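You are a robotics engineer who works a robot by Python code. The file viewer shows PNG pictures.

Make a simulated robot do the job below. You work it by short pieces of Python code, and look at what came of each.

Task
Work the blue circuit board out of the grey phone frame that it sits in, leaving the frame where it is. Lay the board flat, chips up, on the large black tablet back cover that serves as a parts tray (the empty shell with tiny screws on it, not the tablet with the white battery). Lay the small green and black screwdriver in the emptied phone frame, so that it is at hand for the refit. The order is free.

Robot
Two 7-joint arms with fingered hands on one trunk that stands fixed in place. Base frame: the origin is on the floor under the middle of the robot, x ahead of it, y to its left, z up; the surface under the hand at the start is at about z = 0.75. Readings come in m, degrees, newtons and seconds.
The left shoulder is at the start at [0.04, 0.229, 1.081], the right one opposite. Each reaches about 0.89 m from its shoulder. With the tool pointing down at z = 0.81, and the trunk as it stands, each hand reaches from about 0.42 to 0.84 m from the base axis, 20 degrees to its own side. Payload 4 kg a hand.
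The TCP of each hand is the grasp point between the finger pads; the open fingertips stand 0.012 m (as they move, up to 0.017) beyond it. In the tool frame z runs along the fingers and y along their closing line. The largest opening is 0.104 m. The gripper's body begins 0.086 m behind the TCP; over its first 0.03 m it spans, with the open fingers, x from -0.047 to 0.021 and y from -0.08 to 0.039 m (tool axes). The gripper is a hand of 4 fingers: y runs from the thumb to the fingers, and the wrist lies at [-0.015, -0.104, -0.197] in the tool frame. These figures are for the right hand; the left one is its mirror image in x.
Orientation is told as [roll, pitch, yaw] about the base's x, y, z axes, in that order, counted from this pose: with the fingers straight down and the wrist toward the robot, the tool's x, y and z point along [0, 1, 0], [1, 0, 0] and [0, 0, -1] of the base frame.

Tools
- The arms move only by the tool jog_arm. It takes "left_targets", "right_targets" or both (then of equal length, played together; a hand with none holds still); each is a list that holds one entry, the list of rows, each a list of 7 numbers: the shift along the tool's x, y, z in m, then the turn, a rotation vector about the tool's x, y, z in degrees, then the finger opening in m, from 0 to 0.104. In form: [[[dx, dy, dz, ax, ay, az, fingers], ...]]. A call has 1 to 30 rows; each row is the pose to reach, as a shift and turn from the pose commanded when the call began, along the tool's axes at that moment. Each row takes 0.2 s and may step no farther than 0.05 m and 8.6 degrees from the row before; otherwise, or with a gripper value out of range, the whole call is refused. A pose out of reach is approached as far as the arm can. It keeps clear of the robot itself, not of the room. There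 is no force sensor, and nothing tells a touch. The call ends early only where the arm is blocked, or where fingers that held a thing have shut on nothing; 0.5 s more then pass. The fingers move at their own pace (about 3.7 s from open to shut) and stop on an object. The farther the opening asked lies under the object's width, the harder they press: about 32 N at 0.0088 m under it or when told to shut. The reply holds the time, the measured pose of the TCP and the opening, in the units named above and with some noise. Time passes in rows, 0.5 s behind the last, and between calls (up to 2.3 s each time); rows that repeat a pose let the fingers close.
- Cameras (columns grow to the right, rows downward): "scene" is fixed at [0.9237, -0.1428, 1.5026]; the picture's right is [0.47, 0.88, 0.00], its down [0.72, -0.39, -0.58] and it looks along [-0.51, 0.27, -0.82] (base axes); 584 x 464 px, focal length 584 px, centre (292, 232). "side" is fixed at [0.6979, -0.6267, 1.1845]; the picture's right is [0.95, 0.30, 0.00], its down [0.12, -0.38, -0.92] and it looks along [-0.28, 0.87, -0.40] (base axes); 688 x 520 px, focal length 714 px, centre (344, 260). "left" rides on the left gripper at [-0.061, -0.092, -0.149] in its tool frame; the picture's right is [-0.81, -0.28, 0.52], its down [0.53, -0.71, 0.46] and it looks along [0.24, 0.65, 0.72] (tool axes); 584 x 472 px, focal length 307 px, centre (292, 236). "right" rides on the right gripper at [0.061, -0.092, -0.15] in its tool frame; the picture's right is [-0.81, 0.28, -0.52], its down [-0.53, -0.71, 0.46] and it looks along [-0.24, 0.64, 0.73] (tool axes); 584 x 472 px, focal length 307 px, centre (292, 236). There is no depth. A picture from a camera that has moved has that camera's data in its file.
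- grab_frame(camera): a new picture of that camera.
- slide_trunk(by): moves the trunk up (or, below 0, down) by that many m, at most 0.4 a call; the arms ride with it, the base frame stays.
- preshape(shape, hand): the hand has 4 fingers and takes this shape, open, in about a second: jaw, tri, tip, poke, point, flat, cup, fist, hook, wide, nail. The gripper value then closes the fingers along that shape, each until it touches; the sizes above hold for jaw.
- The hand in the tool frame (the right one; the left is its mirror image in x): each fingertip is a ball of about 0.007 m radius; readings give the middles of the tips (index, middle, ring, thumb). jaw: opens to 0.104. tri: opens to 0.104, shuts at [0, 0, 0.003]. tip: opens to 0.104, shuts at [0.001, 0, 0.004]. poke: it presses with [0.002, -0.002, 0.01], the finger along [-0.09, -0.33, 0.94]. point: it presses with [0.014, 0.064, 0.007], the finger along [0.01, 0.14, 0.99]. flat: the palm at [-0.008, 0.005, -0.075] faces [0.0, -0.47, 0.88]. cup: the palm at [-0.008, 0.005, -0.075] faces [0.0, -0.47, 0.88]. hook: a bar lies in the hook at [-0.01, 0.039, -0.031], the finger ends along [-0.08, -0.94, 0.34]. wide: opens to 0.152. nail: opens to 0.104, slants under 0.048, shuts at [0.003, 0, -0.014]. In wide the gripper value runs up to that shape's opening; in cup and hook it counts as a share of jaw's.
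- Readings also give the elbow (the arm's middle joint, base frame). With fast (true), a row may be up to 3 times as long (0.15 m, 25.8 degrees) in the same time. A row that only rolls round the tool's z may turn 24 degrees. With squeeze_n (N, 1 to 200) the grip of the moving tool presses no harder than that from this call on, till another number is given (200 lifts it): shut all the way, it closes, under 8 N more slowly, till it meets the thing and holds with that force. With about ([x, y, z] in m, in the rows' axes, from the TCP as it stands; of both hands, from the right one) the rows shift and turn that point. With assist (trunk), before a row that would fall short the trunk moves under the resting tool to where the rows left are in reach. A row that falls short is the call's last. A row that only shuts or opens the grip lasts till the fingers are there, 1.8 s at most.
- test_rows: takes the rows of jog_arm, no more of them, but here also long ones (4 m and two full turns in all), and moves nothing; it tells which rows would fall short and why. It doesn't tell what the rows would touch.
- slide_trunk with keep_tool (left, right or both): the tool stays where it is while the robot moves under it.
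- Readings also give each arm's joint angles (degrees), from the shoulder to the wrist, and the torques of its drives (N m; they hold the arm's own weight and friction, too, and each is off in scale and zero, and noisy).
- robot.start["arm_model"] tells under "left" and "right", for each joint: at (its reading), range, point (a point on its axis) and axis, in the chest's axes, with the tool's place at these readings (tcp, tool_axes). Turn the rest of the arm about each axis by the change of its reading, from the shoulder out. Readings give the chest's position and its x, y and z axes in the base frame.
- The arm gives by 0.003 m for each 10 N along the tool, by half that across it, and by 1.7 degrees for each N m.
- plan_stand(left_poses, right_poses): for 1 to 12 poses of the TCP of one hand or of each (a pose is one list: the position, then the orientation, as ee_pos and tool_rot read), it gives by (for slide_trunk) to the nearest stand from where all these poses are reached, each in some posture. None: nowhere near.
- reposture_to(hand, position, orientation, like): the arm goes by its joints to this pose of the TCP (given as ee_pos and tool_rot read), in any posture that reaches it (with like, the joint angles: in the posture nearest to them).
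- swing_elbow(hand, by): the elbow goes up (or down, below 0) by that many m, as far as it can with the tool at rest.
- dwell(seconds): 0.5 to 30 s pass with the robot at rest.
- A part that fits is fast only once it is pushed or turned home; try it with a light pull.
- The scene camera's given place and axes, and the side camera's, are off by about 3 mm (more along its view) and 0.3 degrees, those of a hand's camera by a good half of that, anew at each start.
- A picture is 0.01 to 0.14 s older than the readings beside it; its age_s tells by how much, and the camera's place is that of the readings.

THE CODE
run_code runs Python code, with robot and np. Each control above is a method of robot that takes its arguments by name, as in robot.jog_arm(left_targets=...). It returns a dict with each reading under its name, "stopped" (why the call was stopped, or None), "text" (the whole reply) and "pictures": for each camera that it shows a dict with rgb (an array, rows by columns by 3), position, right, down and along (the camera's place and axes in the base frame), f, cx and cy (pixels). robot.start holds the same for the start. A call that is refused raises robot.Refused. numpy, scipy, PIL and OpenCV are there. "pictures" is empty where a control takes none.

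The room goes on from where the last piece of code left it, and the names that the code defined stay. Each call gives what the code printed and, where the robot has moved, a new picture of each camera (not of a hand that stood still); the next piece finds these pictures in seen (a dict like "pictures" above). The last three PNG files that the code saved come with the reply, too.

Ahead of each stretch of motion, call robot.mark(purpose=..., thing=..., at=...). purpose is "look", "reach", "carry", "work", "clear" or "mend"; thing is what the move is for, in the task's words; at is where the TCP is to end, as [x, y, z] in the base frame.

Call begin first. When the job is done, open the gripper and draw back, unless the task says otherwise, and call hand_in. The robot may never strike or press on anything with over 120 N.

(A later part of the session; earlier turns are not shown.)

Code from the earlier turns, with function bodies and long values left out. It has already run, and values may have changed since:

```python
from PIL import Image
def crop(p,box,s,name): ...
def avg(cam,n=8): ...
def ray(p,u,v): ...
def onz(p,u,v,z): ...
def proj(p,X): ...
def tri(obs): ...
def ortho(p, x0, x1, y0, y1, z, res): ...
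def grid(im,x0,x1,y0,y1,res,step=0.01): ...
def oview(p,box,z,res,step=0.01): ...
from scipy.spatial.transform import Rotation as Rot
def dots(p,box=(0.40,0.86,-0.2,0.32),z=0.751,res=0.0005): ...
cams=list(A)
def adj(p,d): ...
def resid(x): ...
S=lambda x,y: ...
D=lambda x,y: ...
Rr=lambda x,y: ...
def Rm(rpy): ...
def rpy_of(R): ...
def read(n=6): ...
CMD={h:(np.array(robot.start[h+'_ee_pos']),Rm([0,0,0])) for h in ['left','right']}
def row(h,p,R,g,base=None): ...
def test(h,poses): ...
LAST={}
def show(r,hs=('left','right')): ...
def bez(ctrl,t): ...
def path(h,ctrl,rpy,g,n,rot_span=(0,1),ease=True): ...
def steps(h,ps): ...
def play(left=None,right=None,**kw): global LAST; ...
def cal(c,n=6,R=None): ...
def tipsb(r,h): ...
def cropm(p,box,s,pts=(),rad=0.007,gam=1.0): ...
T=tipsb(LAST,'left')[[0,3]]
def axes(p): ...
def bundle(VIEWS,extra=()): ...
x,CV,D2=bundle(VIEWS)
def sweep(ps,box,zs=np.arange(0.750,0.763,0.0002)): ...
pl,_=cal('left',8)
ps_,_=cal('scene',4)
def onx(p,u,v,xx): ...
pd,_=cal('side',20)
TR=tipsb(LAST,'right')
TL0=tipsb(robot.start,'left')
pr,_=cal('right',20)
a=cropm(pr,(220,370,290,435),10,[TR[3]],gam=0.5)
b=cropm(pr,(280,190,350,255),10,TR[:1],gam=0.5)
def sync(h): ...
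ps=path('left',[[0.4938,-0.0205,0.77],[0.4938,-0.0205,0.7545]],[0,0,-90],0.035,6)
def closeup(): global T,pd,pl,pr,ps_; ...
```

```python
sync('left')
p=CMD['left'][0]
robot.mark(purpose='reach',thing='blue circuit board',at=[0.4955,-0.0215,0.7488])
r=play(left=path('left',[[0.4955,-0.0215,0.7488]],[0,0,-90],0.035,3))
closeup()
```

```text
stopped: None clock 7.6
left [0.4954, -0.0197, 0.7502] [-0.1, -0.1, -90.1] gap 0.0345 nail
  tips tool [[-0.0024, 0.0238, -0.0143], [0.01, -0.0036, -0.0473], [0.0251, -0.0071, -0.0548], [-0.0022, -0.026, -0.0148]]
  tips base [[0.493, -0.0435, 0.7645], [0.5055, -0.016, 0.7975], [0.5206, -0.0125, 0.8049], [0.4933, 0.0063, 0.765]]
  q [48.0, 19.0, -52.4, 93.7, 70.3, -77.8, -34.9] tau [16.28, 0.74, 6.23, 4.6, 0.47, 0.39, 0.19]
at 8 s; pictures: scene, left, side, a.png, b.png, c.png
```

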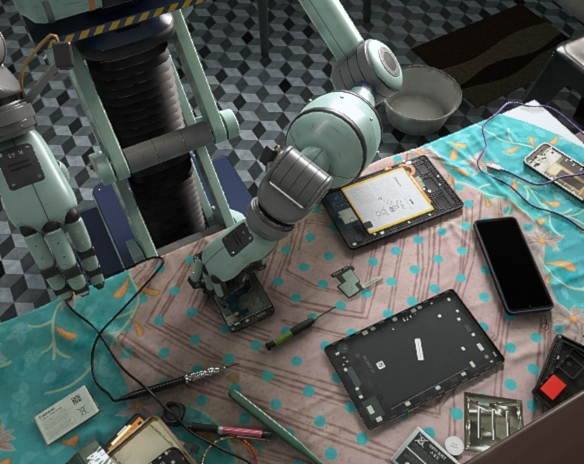

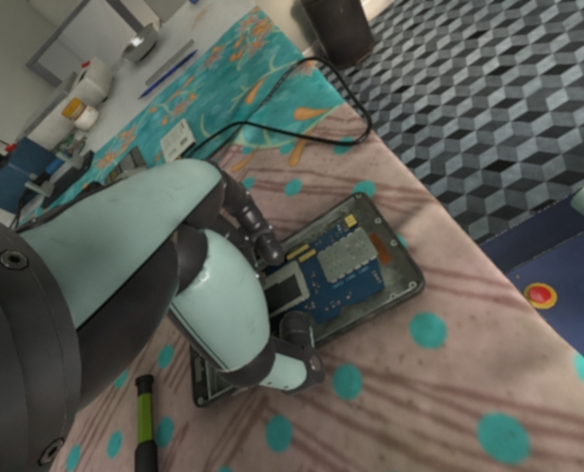

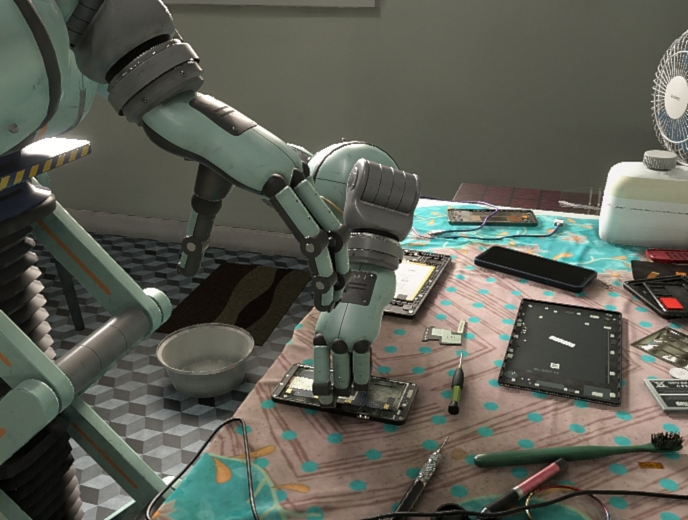

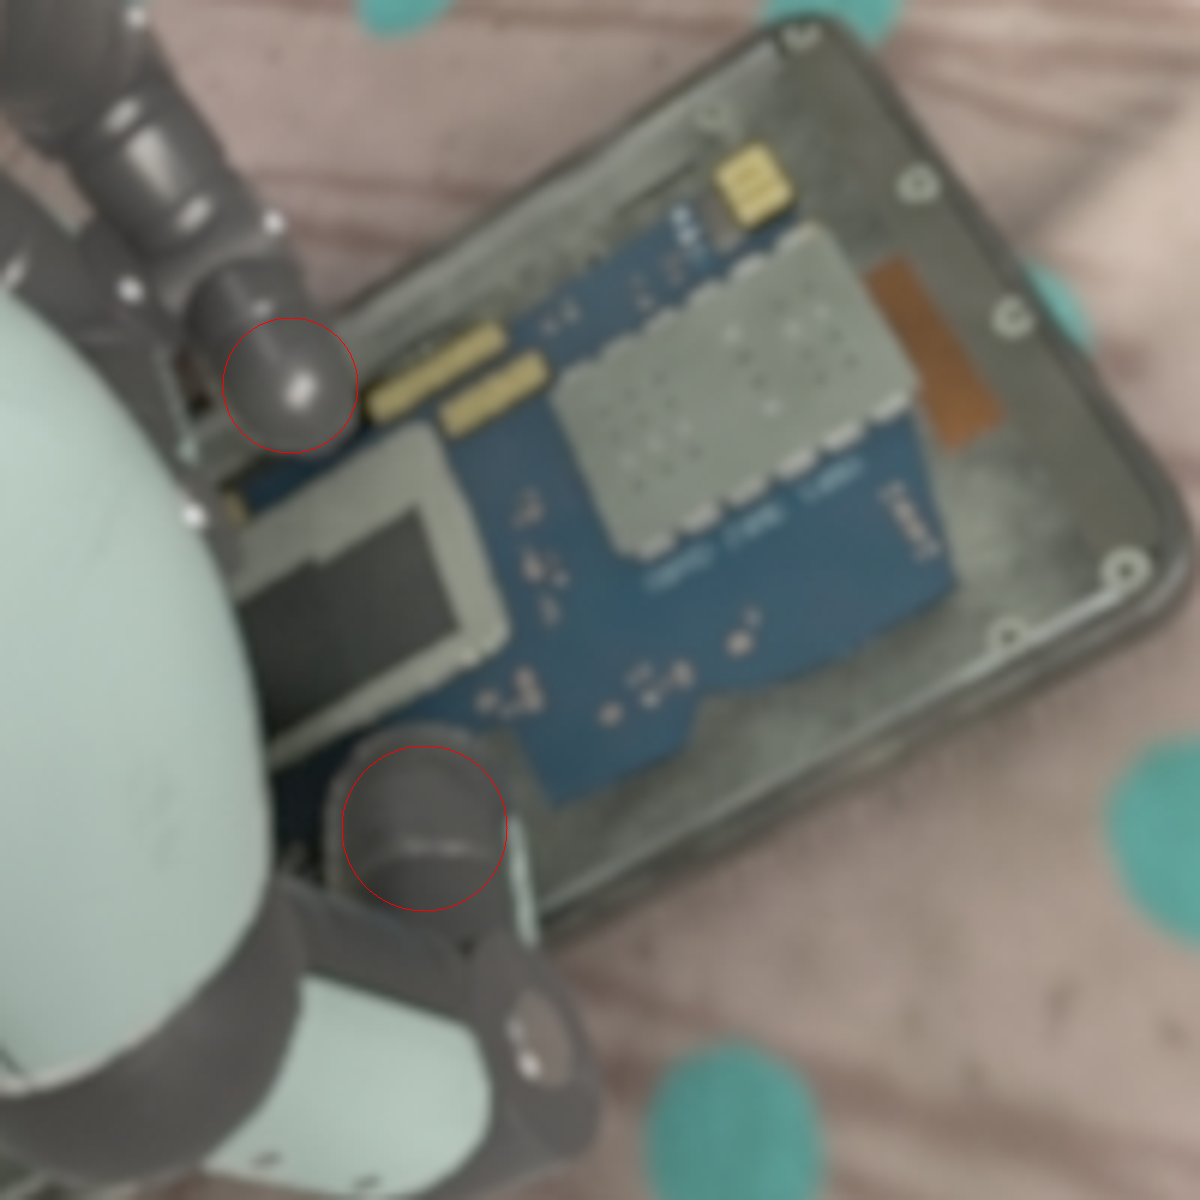

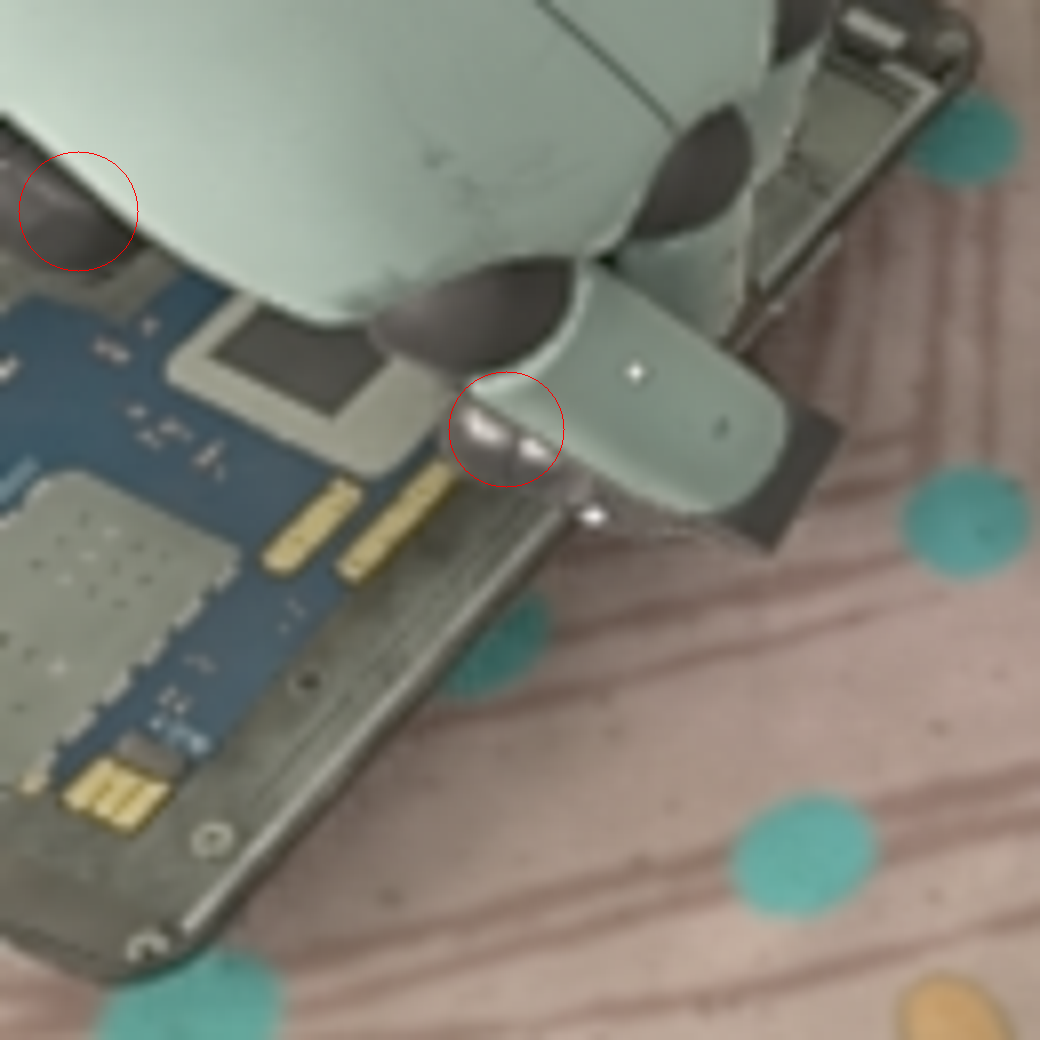

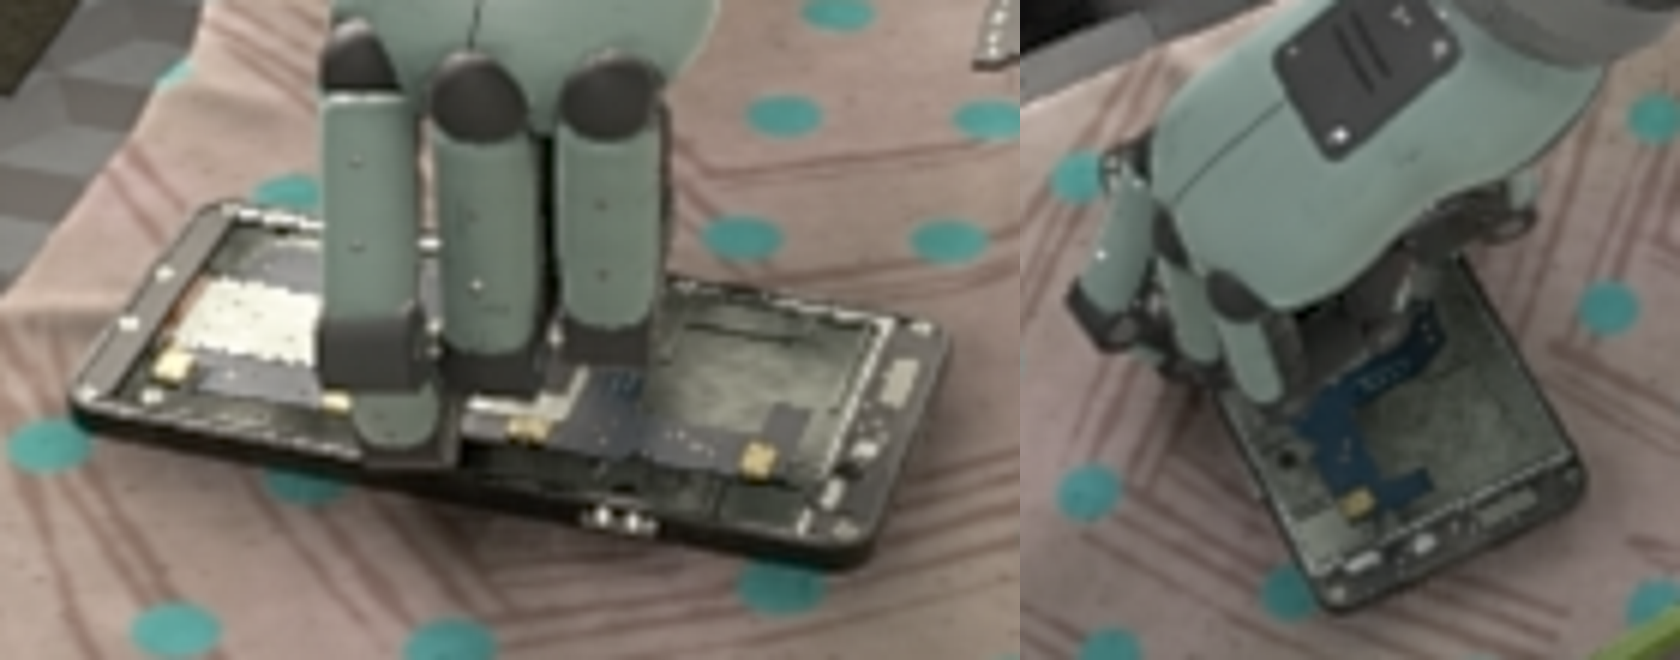

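```python
AM=robot.start['arm_model']
def jac(h,r):
    m=AM[h]; q=np.radians(np.array(r[h+'_joint angles'])-m['at'])
    R=np.eye(3);t=np.zeros(3);ax=[];pt=[]
    for i in range(7):
        a=R@np.array(m['axis'][i]); p=R@np.array(m['point'][i])+t; ax.append(a);pt.append(p)
        Q=Rot.from_rotvec(a*q[i]).as_matrix(); R=Q@R; t=Q@(t-p)+p
    tcp=R@np.array(m['tcp'])+t
    return np.array([np.cross(a,tcp-p) for a,p in zip(ax,pt)])
print(jac('left',LAST))
prev=LAST
sync('left')
robot.mark(purpose='reach',thing='blue circuit board',at=[0.4954,-0.0207,0.7482])
r=play(left=path('left',[[0.4954,-0.0205,0.7484]],[0,0,-90],0.035,2))
print(np.array(r['left_joint torques'])-prev['left_joint torques'])
closeup()
```

```text
[[ 0.318   0.      0.449 ]
 [ 0.1874  0.5473 -0.1642]
 [ 0.2588  0.0536  0.3233]
 [-0.1813 -0.1769  0.2334]
 [-0.1861 -0.1051  0.0651]
 [ 0.1235 -0.1672  0.0821]
 [-0.0355 -0.0119  0.0081]]
stopped: None clock 8.4
left [0.4955, -0.0204, 0.7481] [0.0, -0.1, -90.1] gap 0.0345 nail
  tips tool [[-0.0024, 0.0238, -0.0143], [0.01, -0.0036, -0.0473], [0.0251, -0.0071, -0.0548], [-0.0022, -0.026, -0.0148]]
  tips base [[0.4931, -0.0442, 0.7624], [0.5055, -0.0167, 0.7954], [0.5206, -0.0132, 0.8029], [0.4933, 0.0056, 0.7629]]
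  q [47.9, 18.9, -52.4, 93.5, 70.2, -77.6, -34.9] tau [15.64, -0.11, 5.04, 4.08, 0.16, 0.26, 0.2]
[-0.64 -0.85 -1.19 -0.52 -0.31 -0.13  0.01]
at 8 s; pictures: scene, side, a.png, b.png, c.png
```

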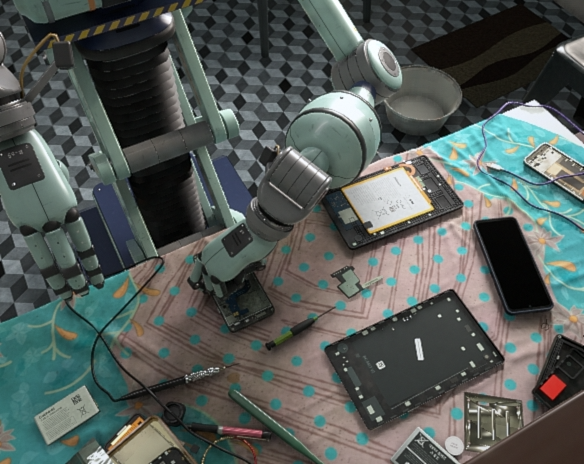

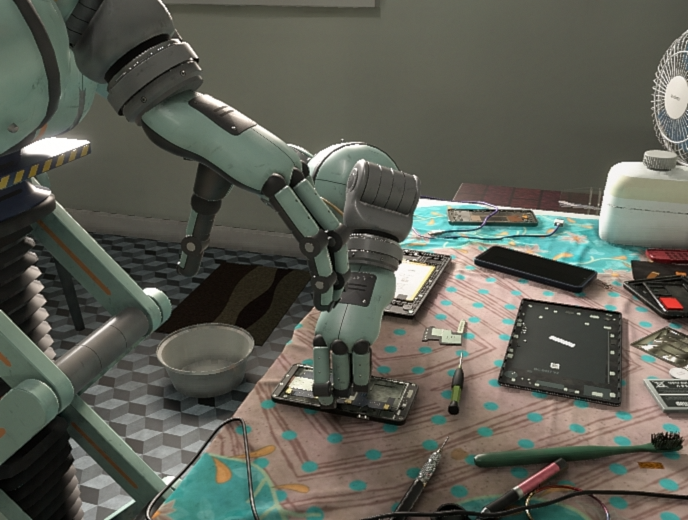

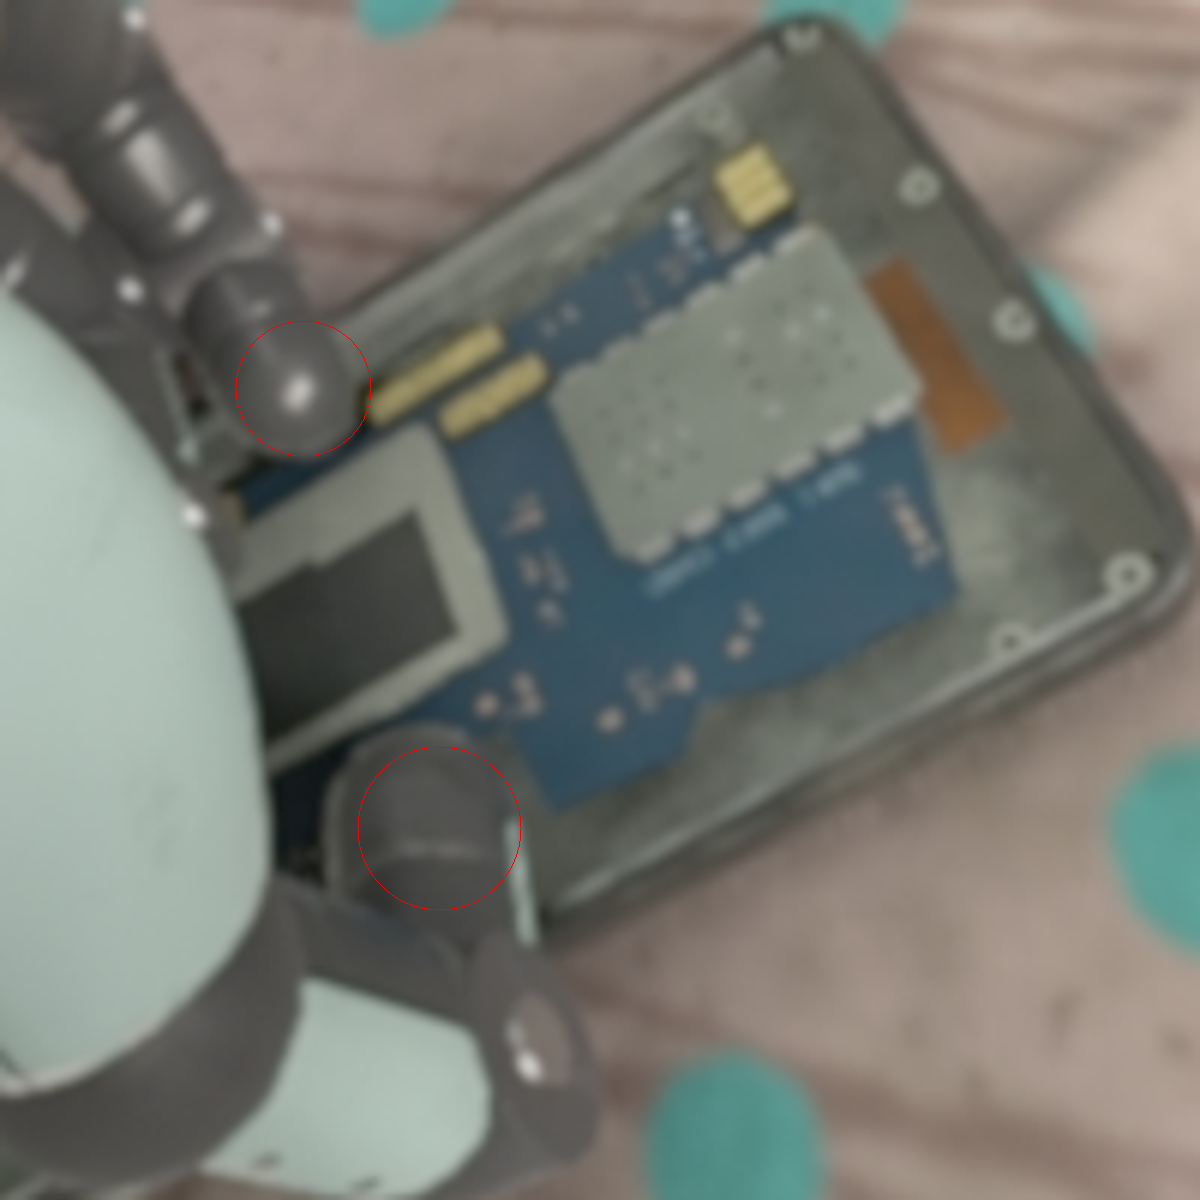

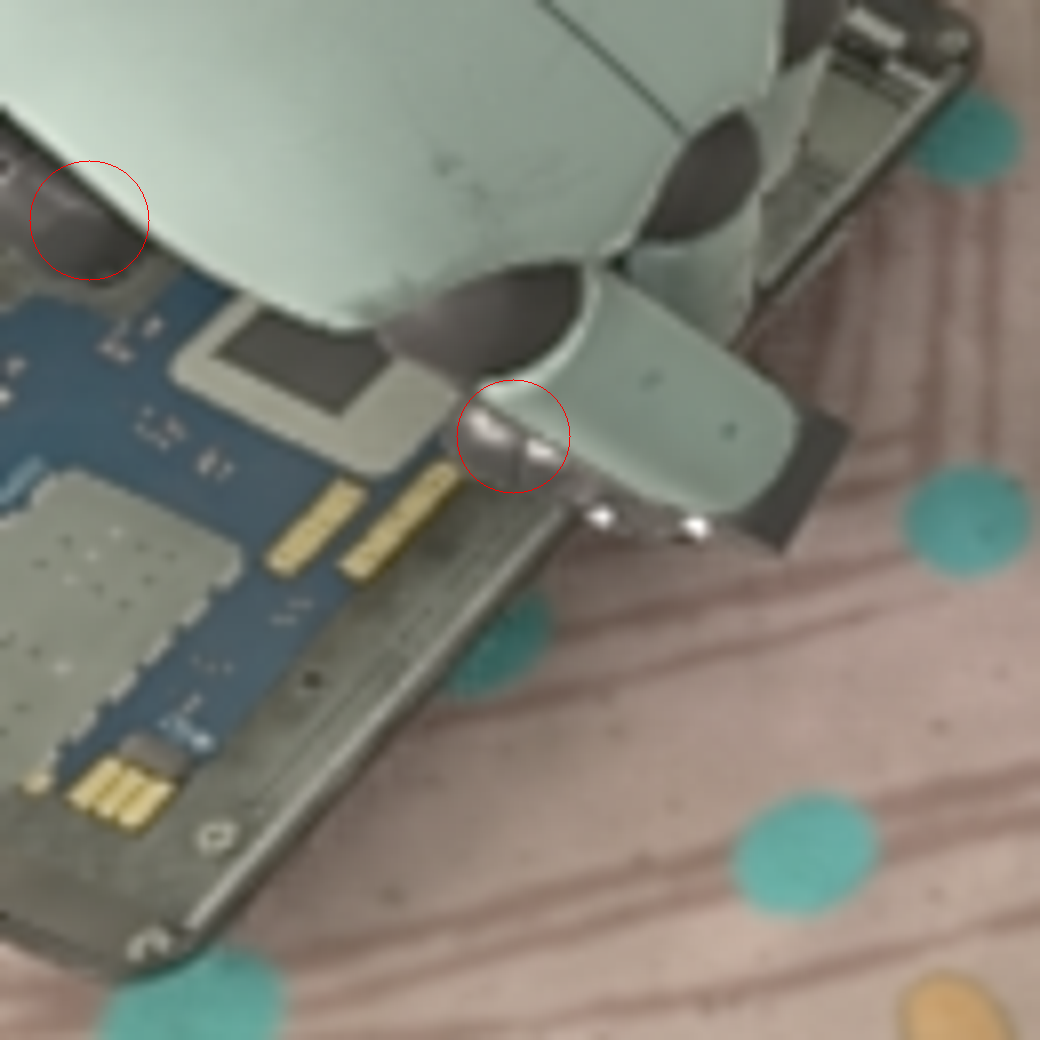

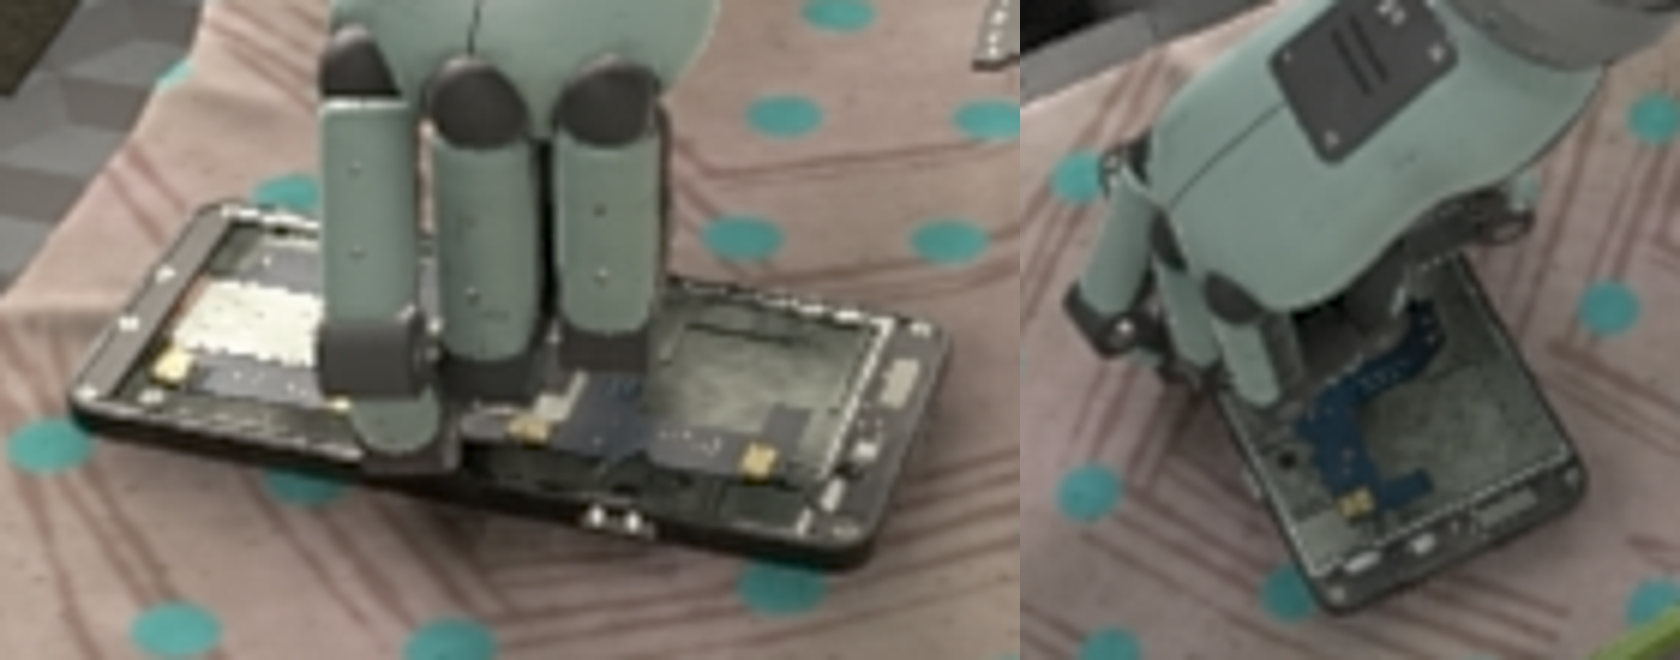

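```python
robot.mark(purpose='reach',thing='blue circuit board',at=[0.4955,-0.0204,0.7481])
sync('left')
r=play(left=[(*CMD['left'],0.0)],squeeze_n=5); print(r['text'])
closeup()
```

```text
stopped: None clock 10.1
left [0.4955, -0.0209, 0.7476] [0.0, -0.1, -90.1] gap 0.023 nail
  tips tool [[-0.0019, 0.0188, -0.0137], [0.0089, -0.0043, -0.0524], [0.0254, -0.0066, -0.0591], [-0.0016, -0.0179, -0.0148]]
  tips base [[0.4936, -0.0397, 0.7613], [0.5044, -0.0165, 0.8], [0.5209, -0.0142, 0.8067], [0.4939, -0.003, 0.7624]]
  q [47.9, 18.9, -52.4, 93.5, 70.1, -77.6, -34.9] tau [15.8, 0.35, 5.45, 4.25, 0.19, 0.02, 0.19]
clock: 10.1
left_ee_pos: [0.4955, -0.0209, 0.7476]
left_tool_rot: [0.0, -0.1, -90.1]
left_finger_gap: 0.023
left_shape: nail
left_fingertips: [[-0.0019, 0.0188, -0.0137], [0.0089, -0.0043, -0.0524], [0.0254, -0.0066, -0.0591], [-0.0016, -0.0179, -0.0148]]
left_joint angles: [47.9, 18.9, -52.4, 93.5, 70.1, -77.6, -34.9]
left_joint torques: [15.8, 0.35, 5.45, 4.25, 0.19, 0.02, 0.19]
left_elbow: [0.3013, 0.3139, 0.8716]
right_ee_pos: [0.4875, -0.1866, 0.9627]
right_tool_rot: [-0.1, 0.2, -0.1]
right_finger_gap: 0.1039
right_shape: jaw
right_fingertips: [[0.0061, 0.0581, 0.0037], [-0.011, 0.0584, 0.0039], [-0.0281, 0.0589, -0.0004], [-0.0004, -0.059, 0.0021]]
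right_joint angles: [86.7, 53.7, -69.5, 129.1, 63.3, -93.8, 70.1]
right_joint torques: [15.64, 0.29, 7.5, -0.39, -0.63, 0.28, -0.06]
right_elbow: [0.2657, -0.4916, 1.0791]
left joints allow a turn about the tool's z of: [140.0, -120.0]
trunk travel left (down, up): [-0.286, 0.221]
chest position: [0.0145, -0.0005, 1.0819]
chest axes: [[0.9999, 0.0, -0.0133], [0.0, 1.0, 0.0], [0.0133, 0.0, 0.9999]]
at 10 s; pictures: scene, left, side, a.png, b.png, c.png
```

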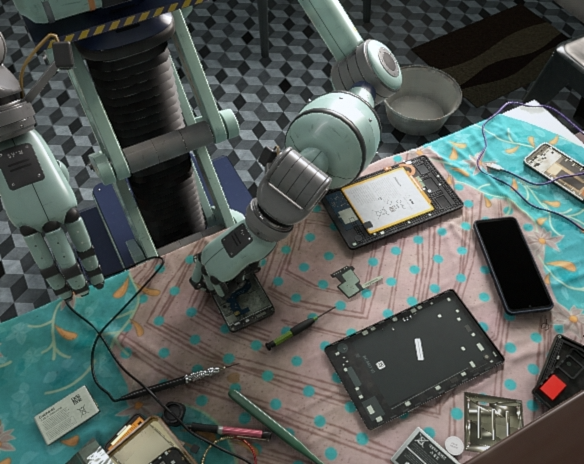

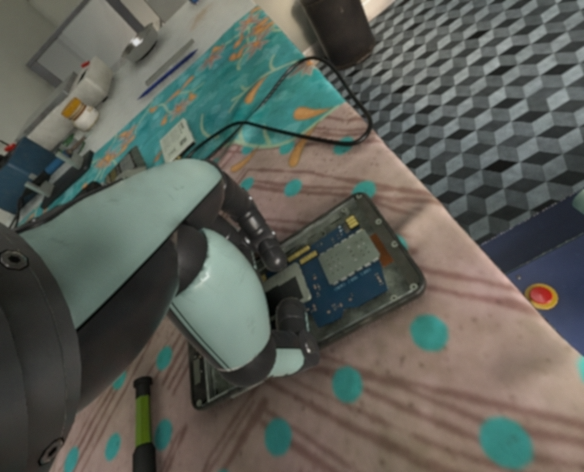

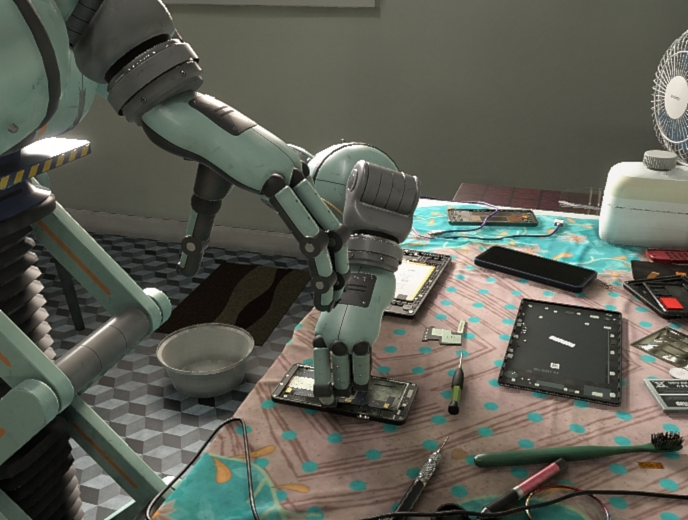

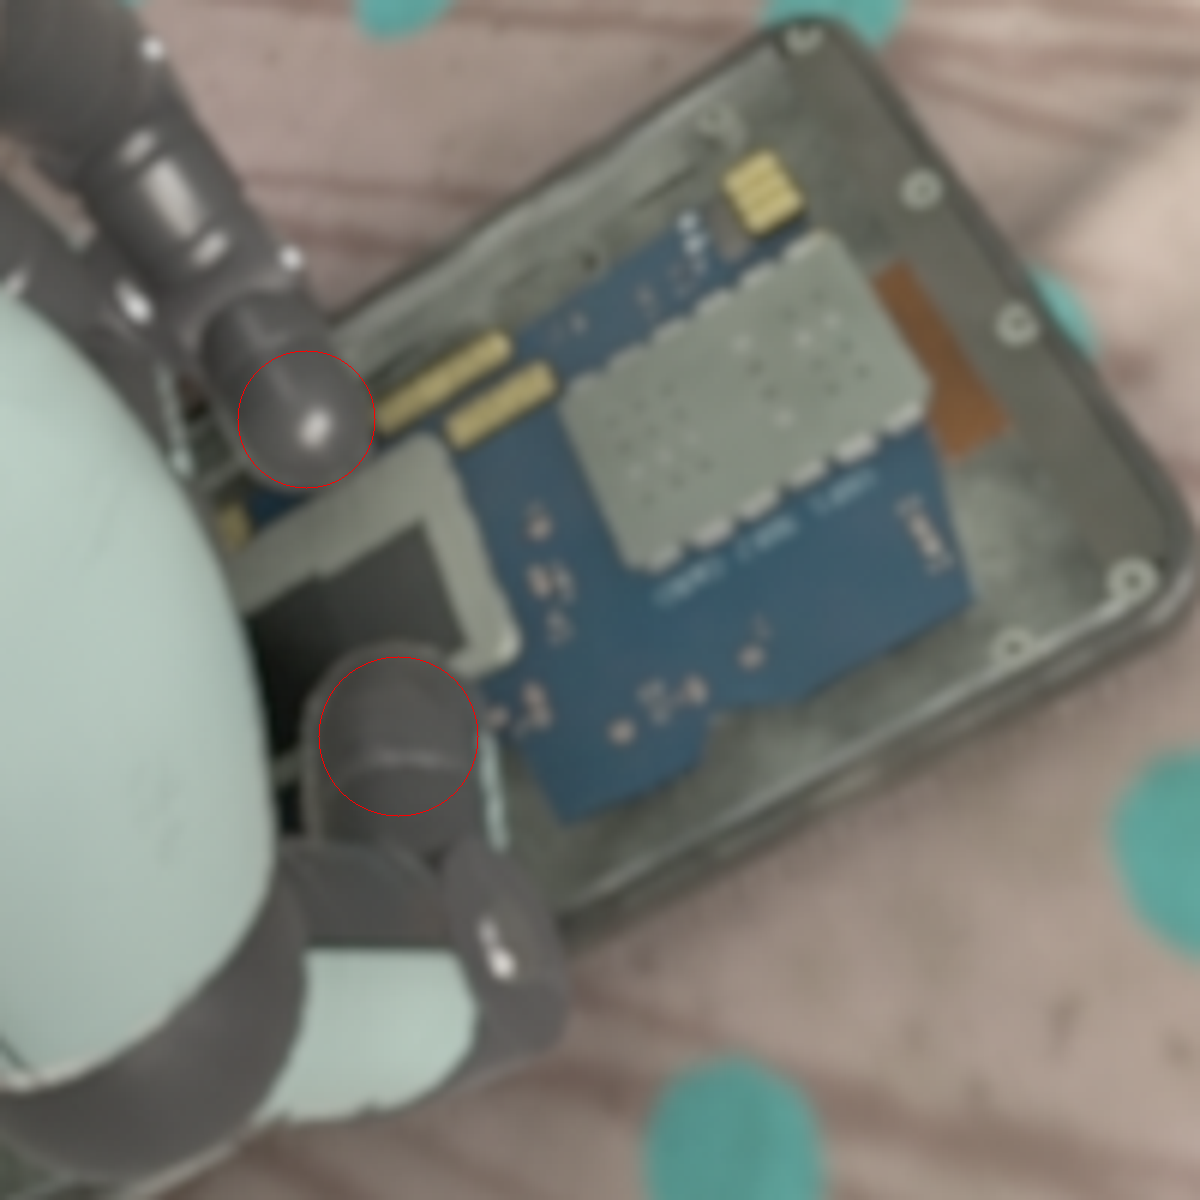

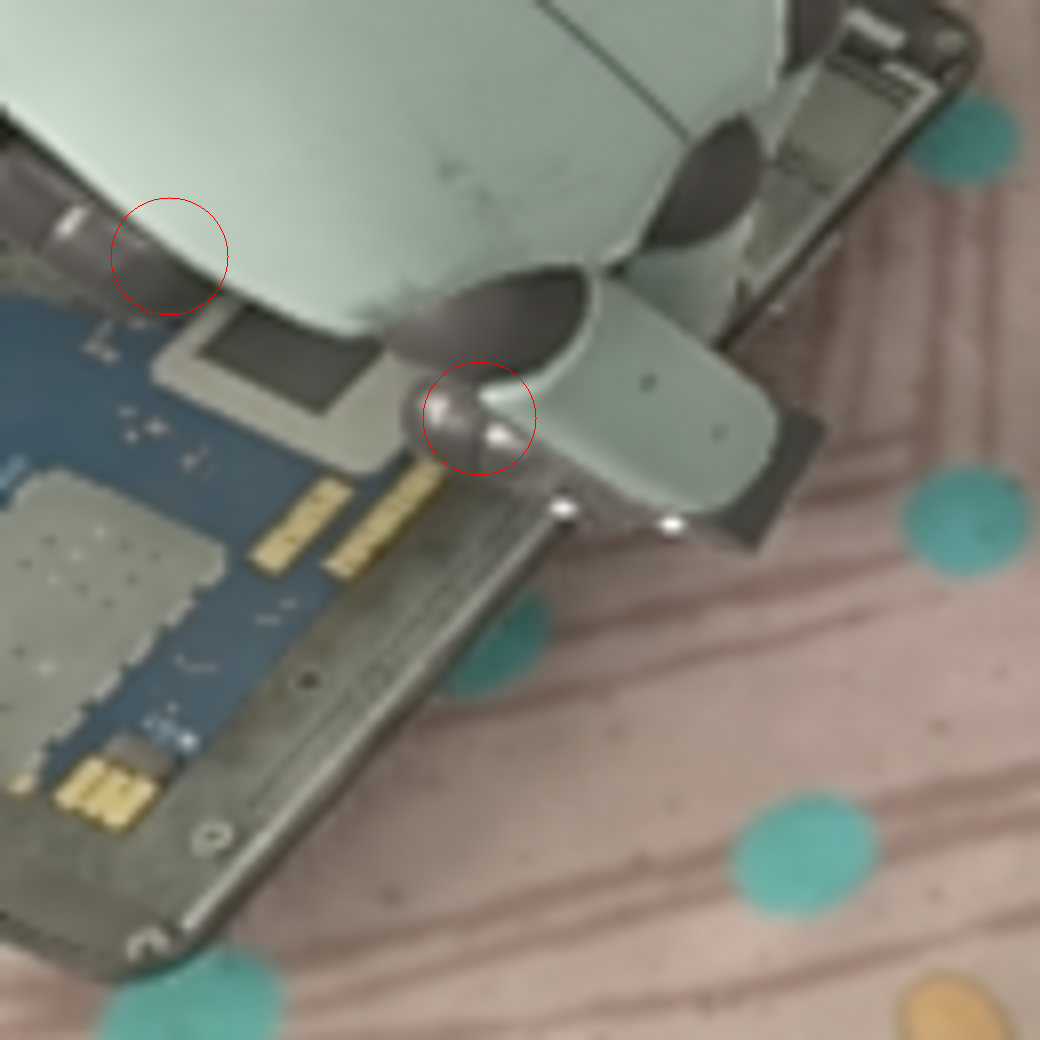

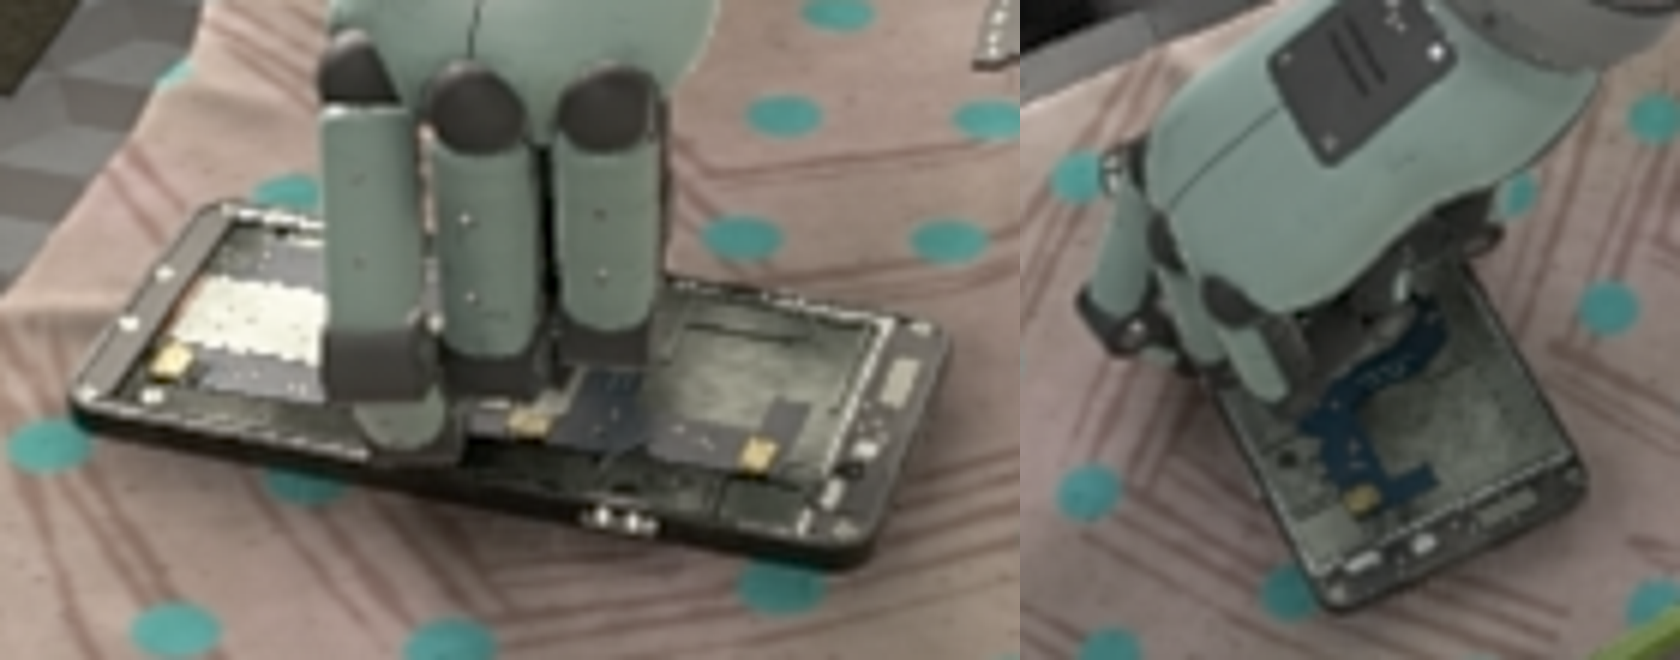

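```python
sync('left'); p,R=CMD['left']
robot.mark(purpose='carry',thing='blue circuit board',at=list(map(float,p+[0,0,0.03])))
r=play(left=[(p+[0,0,d],R,0.0) for d in (0.003,0.008,0.015,0.023,0.03)])
closeup()
```

```text
stopped: stopped in row 4 (left hand): the held thing left the tool; the commanded pose is now the measured one clock 11.2
left [0.4968, -0.0225, 0.7706] [0.0, 0.0, -90.1] gap 0.0123 nail
  tips tool [[-0.0032, 0.0123, -0.0147], [0.009, -0.0042, -0.048], [0.0256, -0.0072, -0.0547], [-0.0026, -0.0134, -0.0157]]
  tips base [[0.4936, -0.0348, 0.7853], [0.5058, -0.0183, 0.8186], [0.5224, -0.0153, 0.8253], [0.4942, -0.0091, 0.7863]]
  q [49.5, 18.7, -51.8, 94.7, 71.0, -79.4, -33.1] tau [17.58, -0.53, 6.45, 5.12, 0.54, 0.34, 0.28]
clock: 11.2
left_ee_pos: [0.4968, -0.0225, 0.7706]
left_tool_rot: [0.0, 0.0, -90.1]
left_finger_gap: 0.0123
left_shape: nail
left_fingertips: [[-0.0032, 0.0123, -0.0147], [0.009, -0.0042, -0.048], [0.0256, -0.0072, -0.0547], [-0.0026, -0.0134, -0.0157]]
left_joint angles: [49.5, 18.7, -51.8, 94.7, 71.0, -79.4, -33.1]
left_joint torques: [17.58, -0.53, 6.45, 5.12, 0.54, 0.34, 0.28]
left_elbow: [0.3043, 0.3178, 0.8805]
right_ee_pos: [0.4877, -0.1867, 0.9626]
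right_tool_rot: [-0.1, 0.2, -0.1]
right_finger_gap: 0.1039
right_shape: jaw
right_fingertips: [[0.0061, 0.0581, 0.0037], [-0.011, 0.0584, 0.0039], [-0.0281, 0.0589, -0.0004], [-0.0004, -0.059, 0.0021]]
right_joint angles: [86.7, 53.7, -69.5, 129.1, 63.3, -93.8, 70.1]
right_joint torques: [15.6, 1.12, 7.0, -0.54, -0.55, 0.26, -0.04]
right_elbow: [0.2657, -0.4916, 1.0791]
left joints allow a turn about the tool's z of: [140.0, -110.0]
trunk travel left (down, up): [-0.286, 0.221]
chest position: [0.0148, -0.0005, 1.0819]
chest axes: [[0.9999, 0.0, -0.0136], [0.0, 1.0, 0.0], [0.0136, 0.0, 0.9999]]
stopped in row 4 (left hand): the held thing left the tool; the commanded pose is now the measured one
at 12 s; pictures: scene, left, side, a.png, b.png, c.png
```

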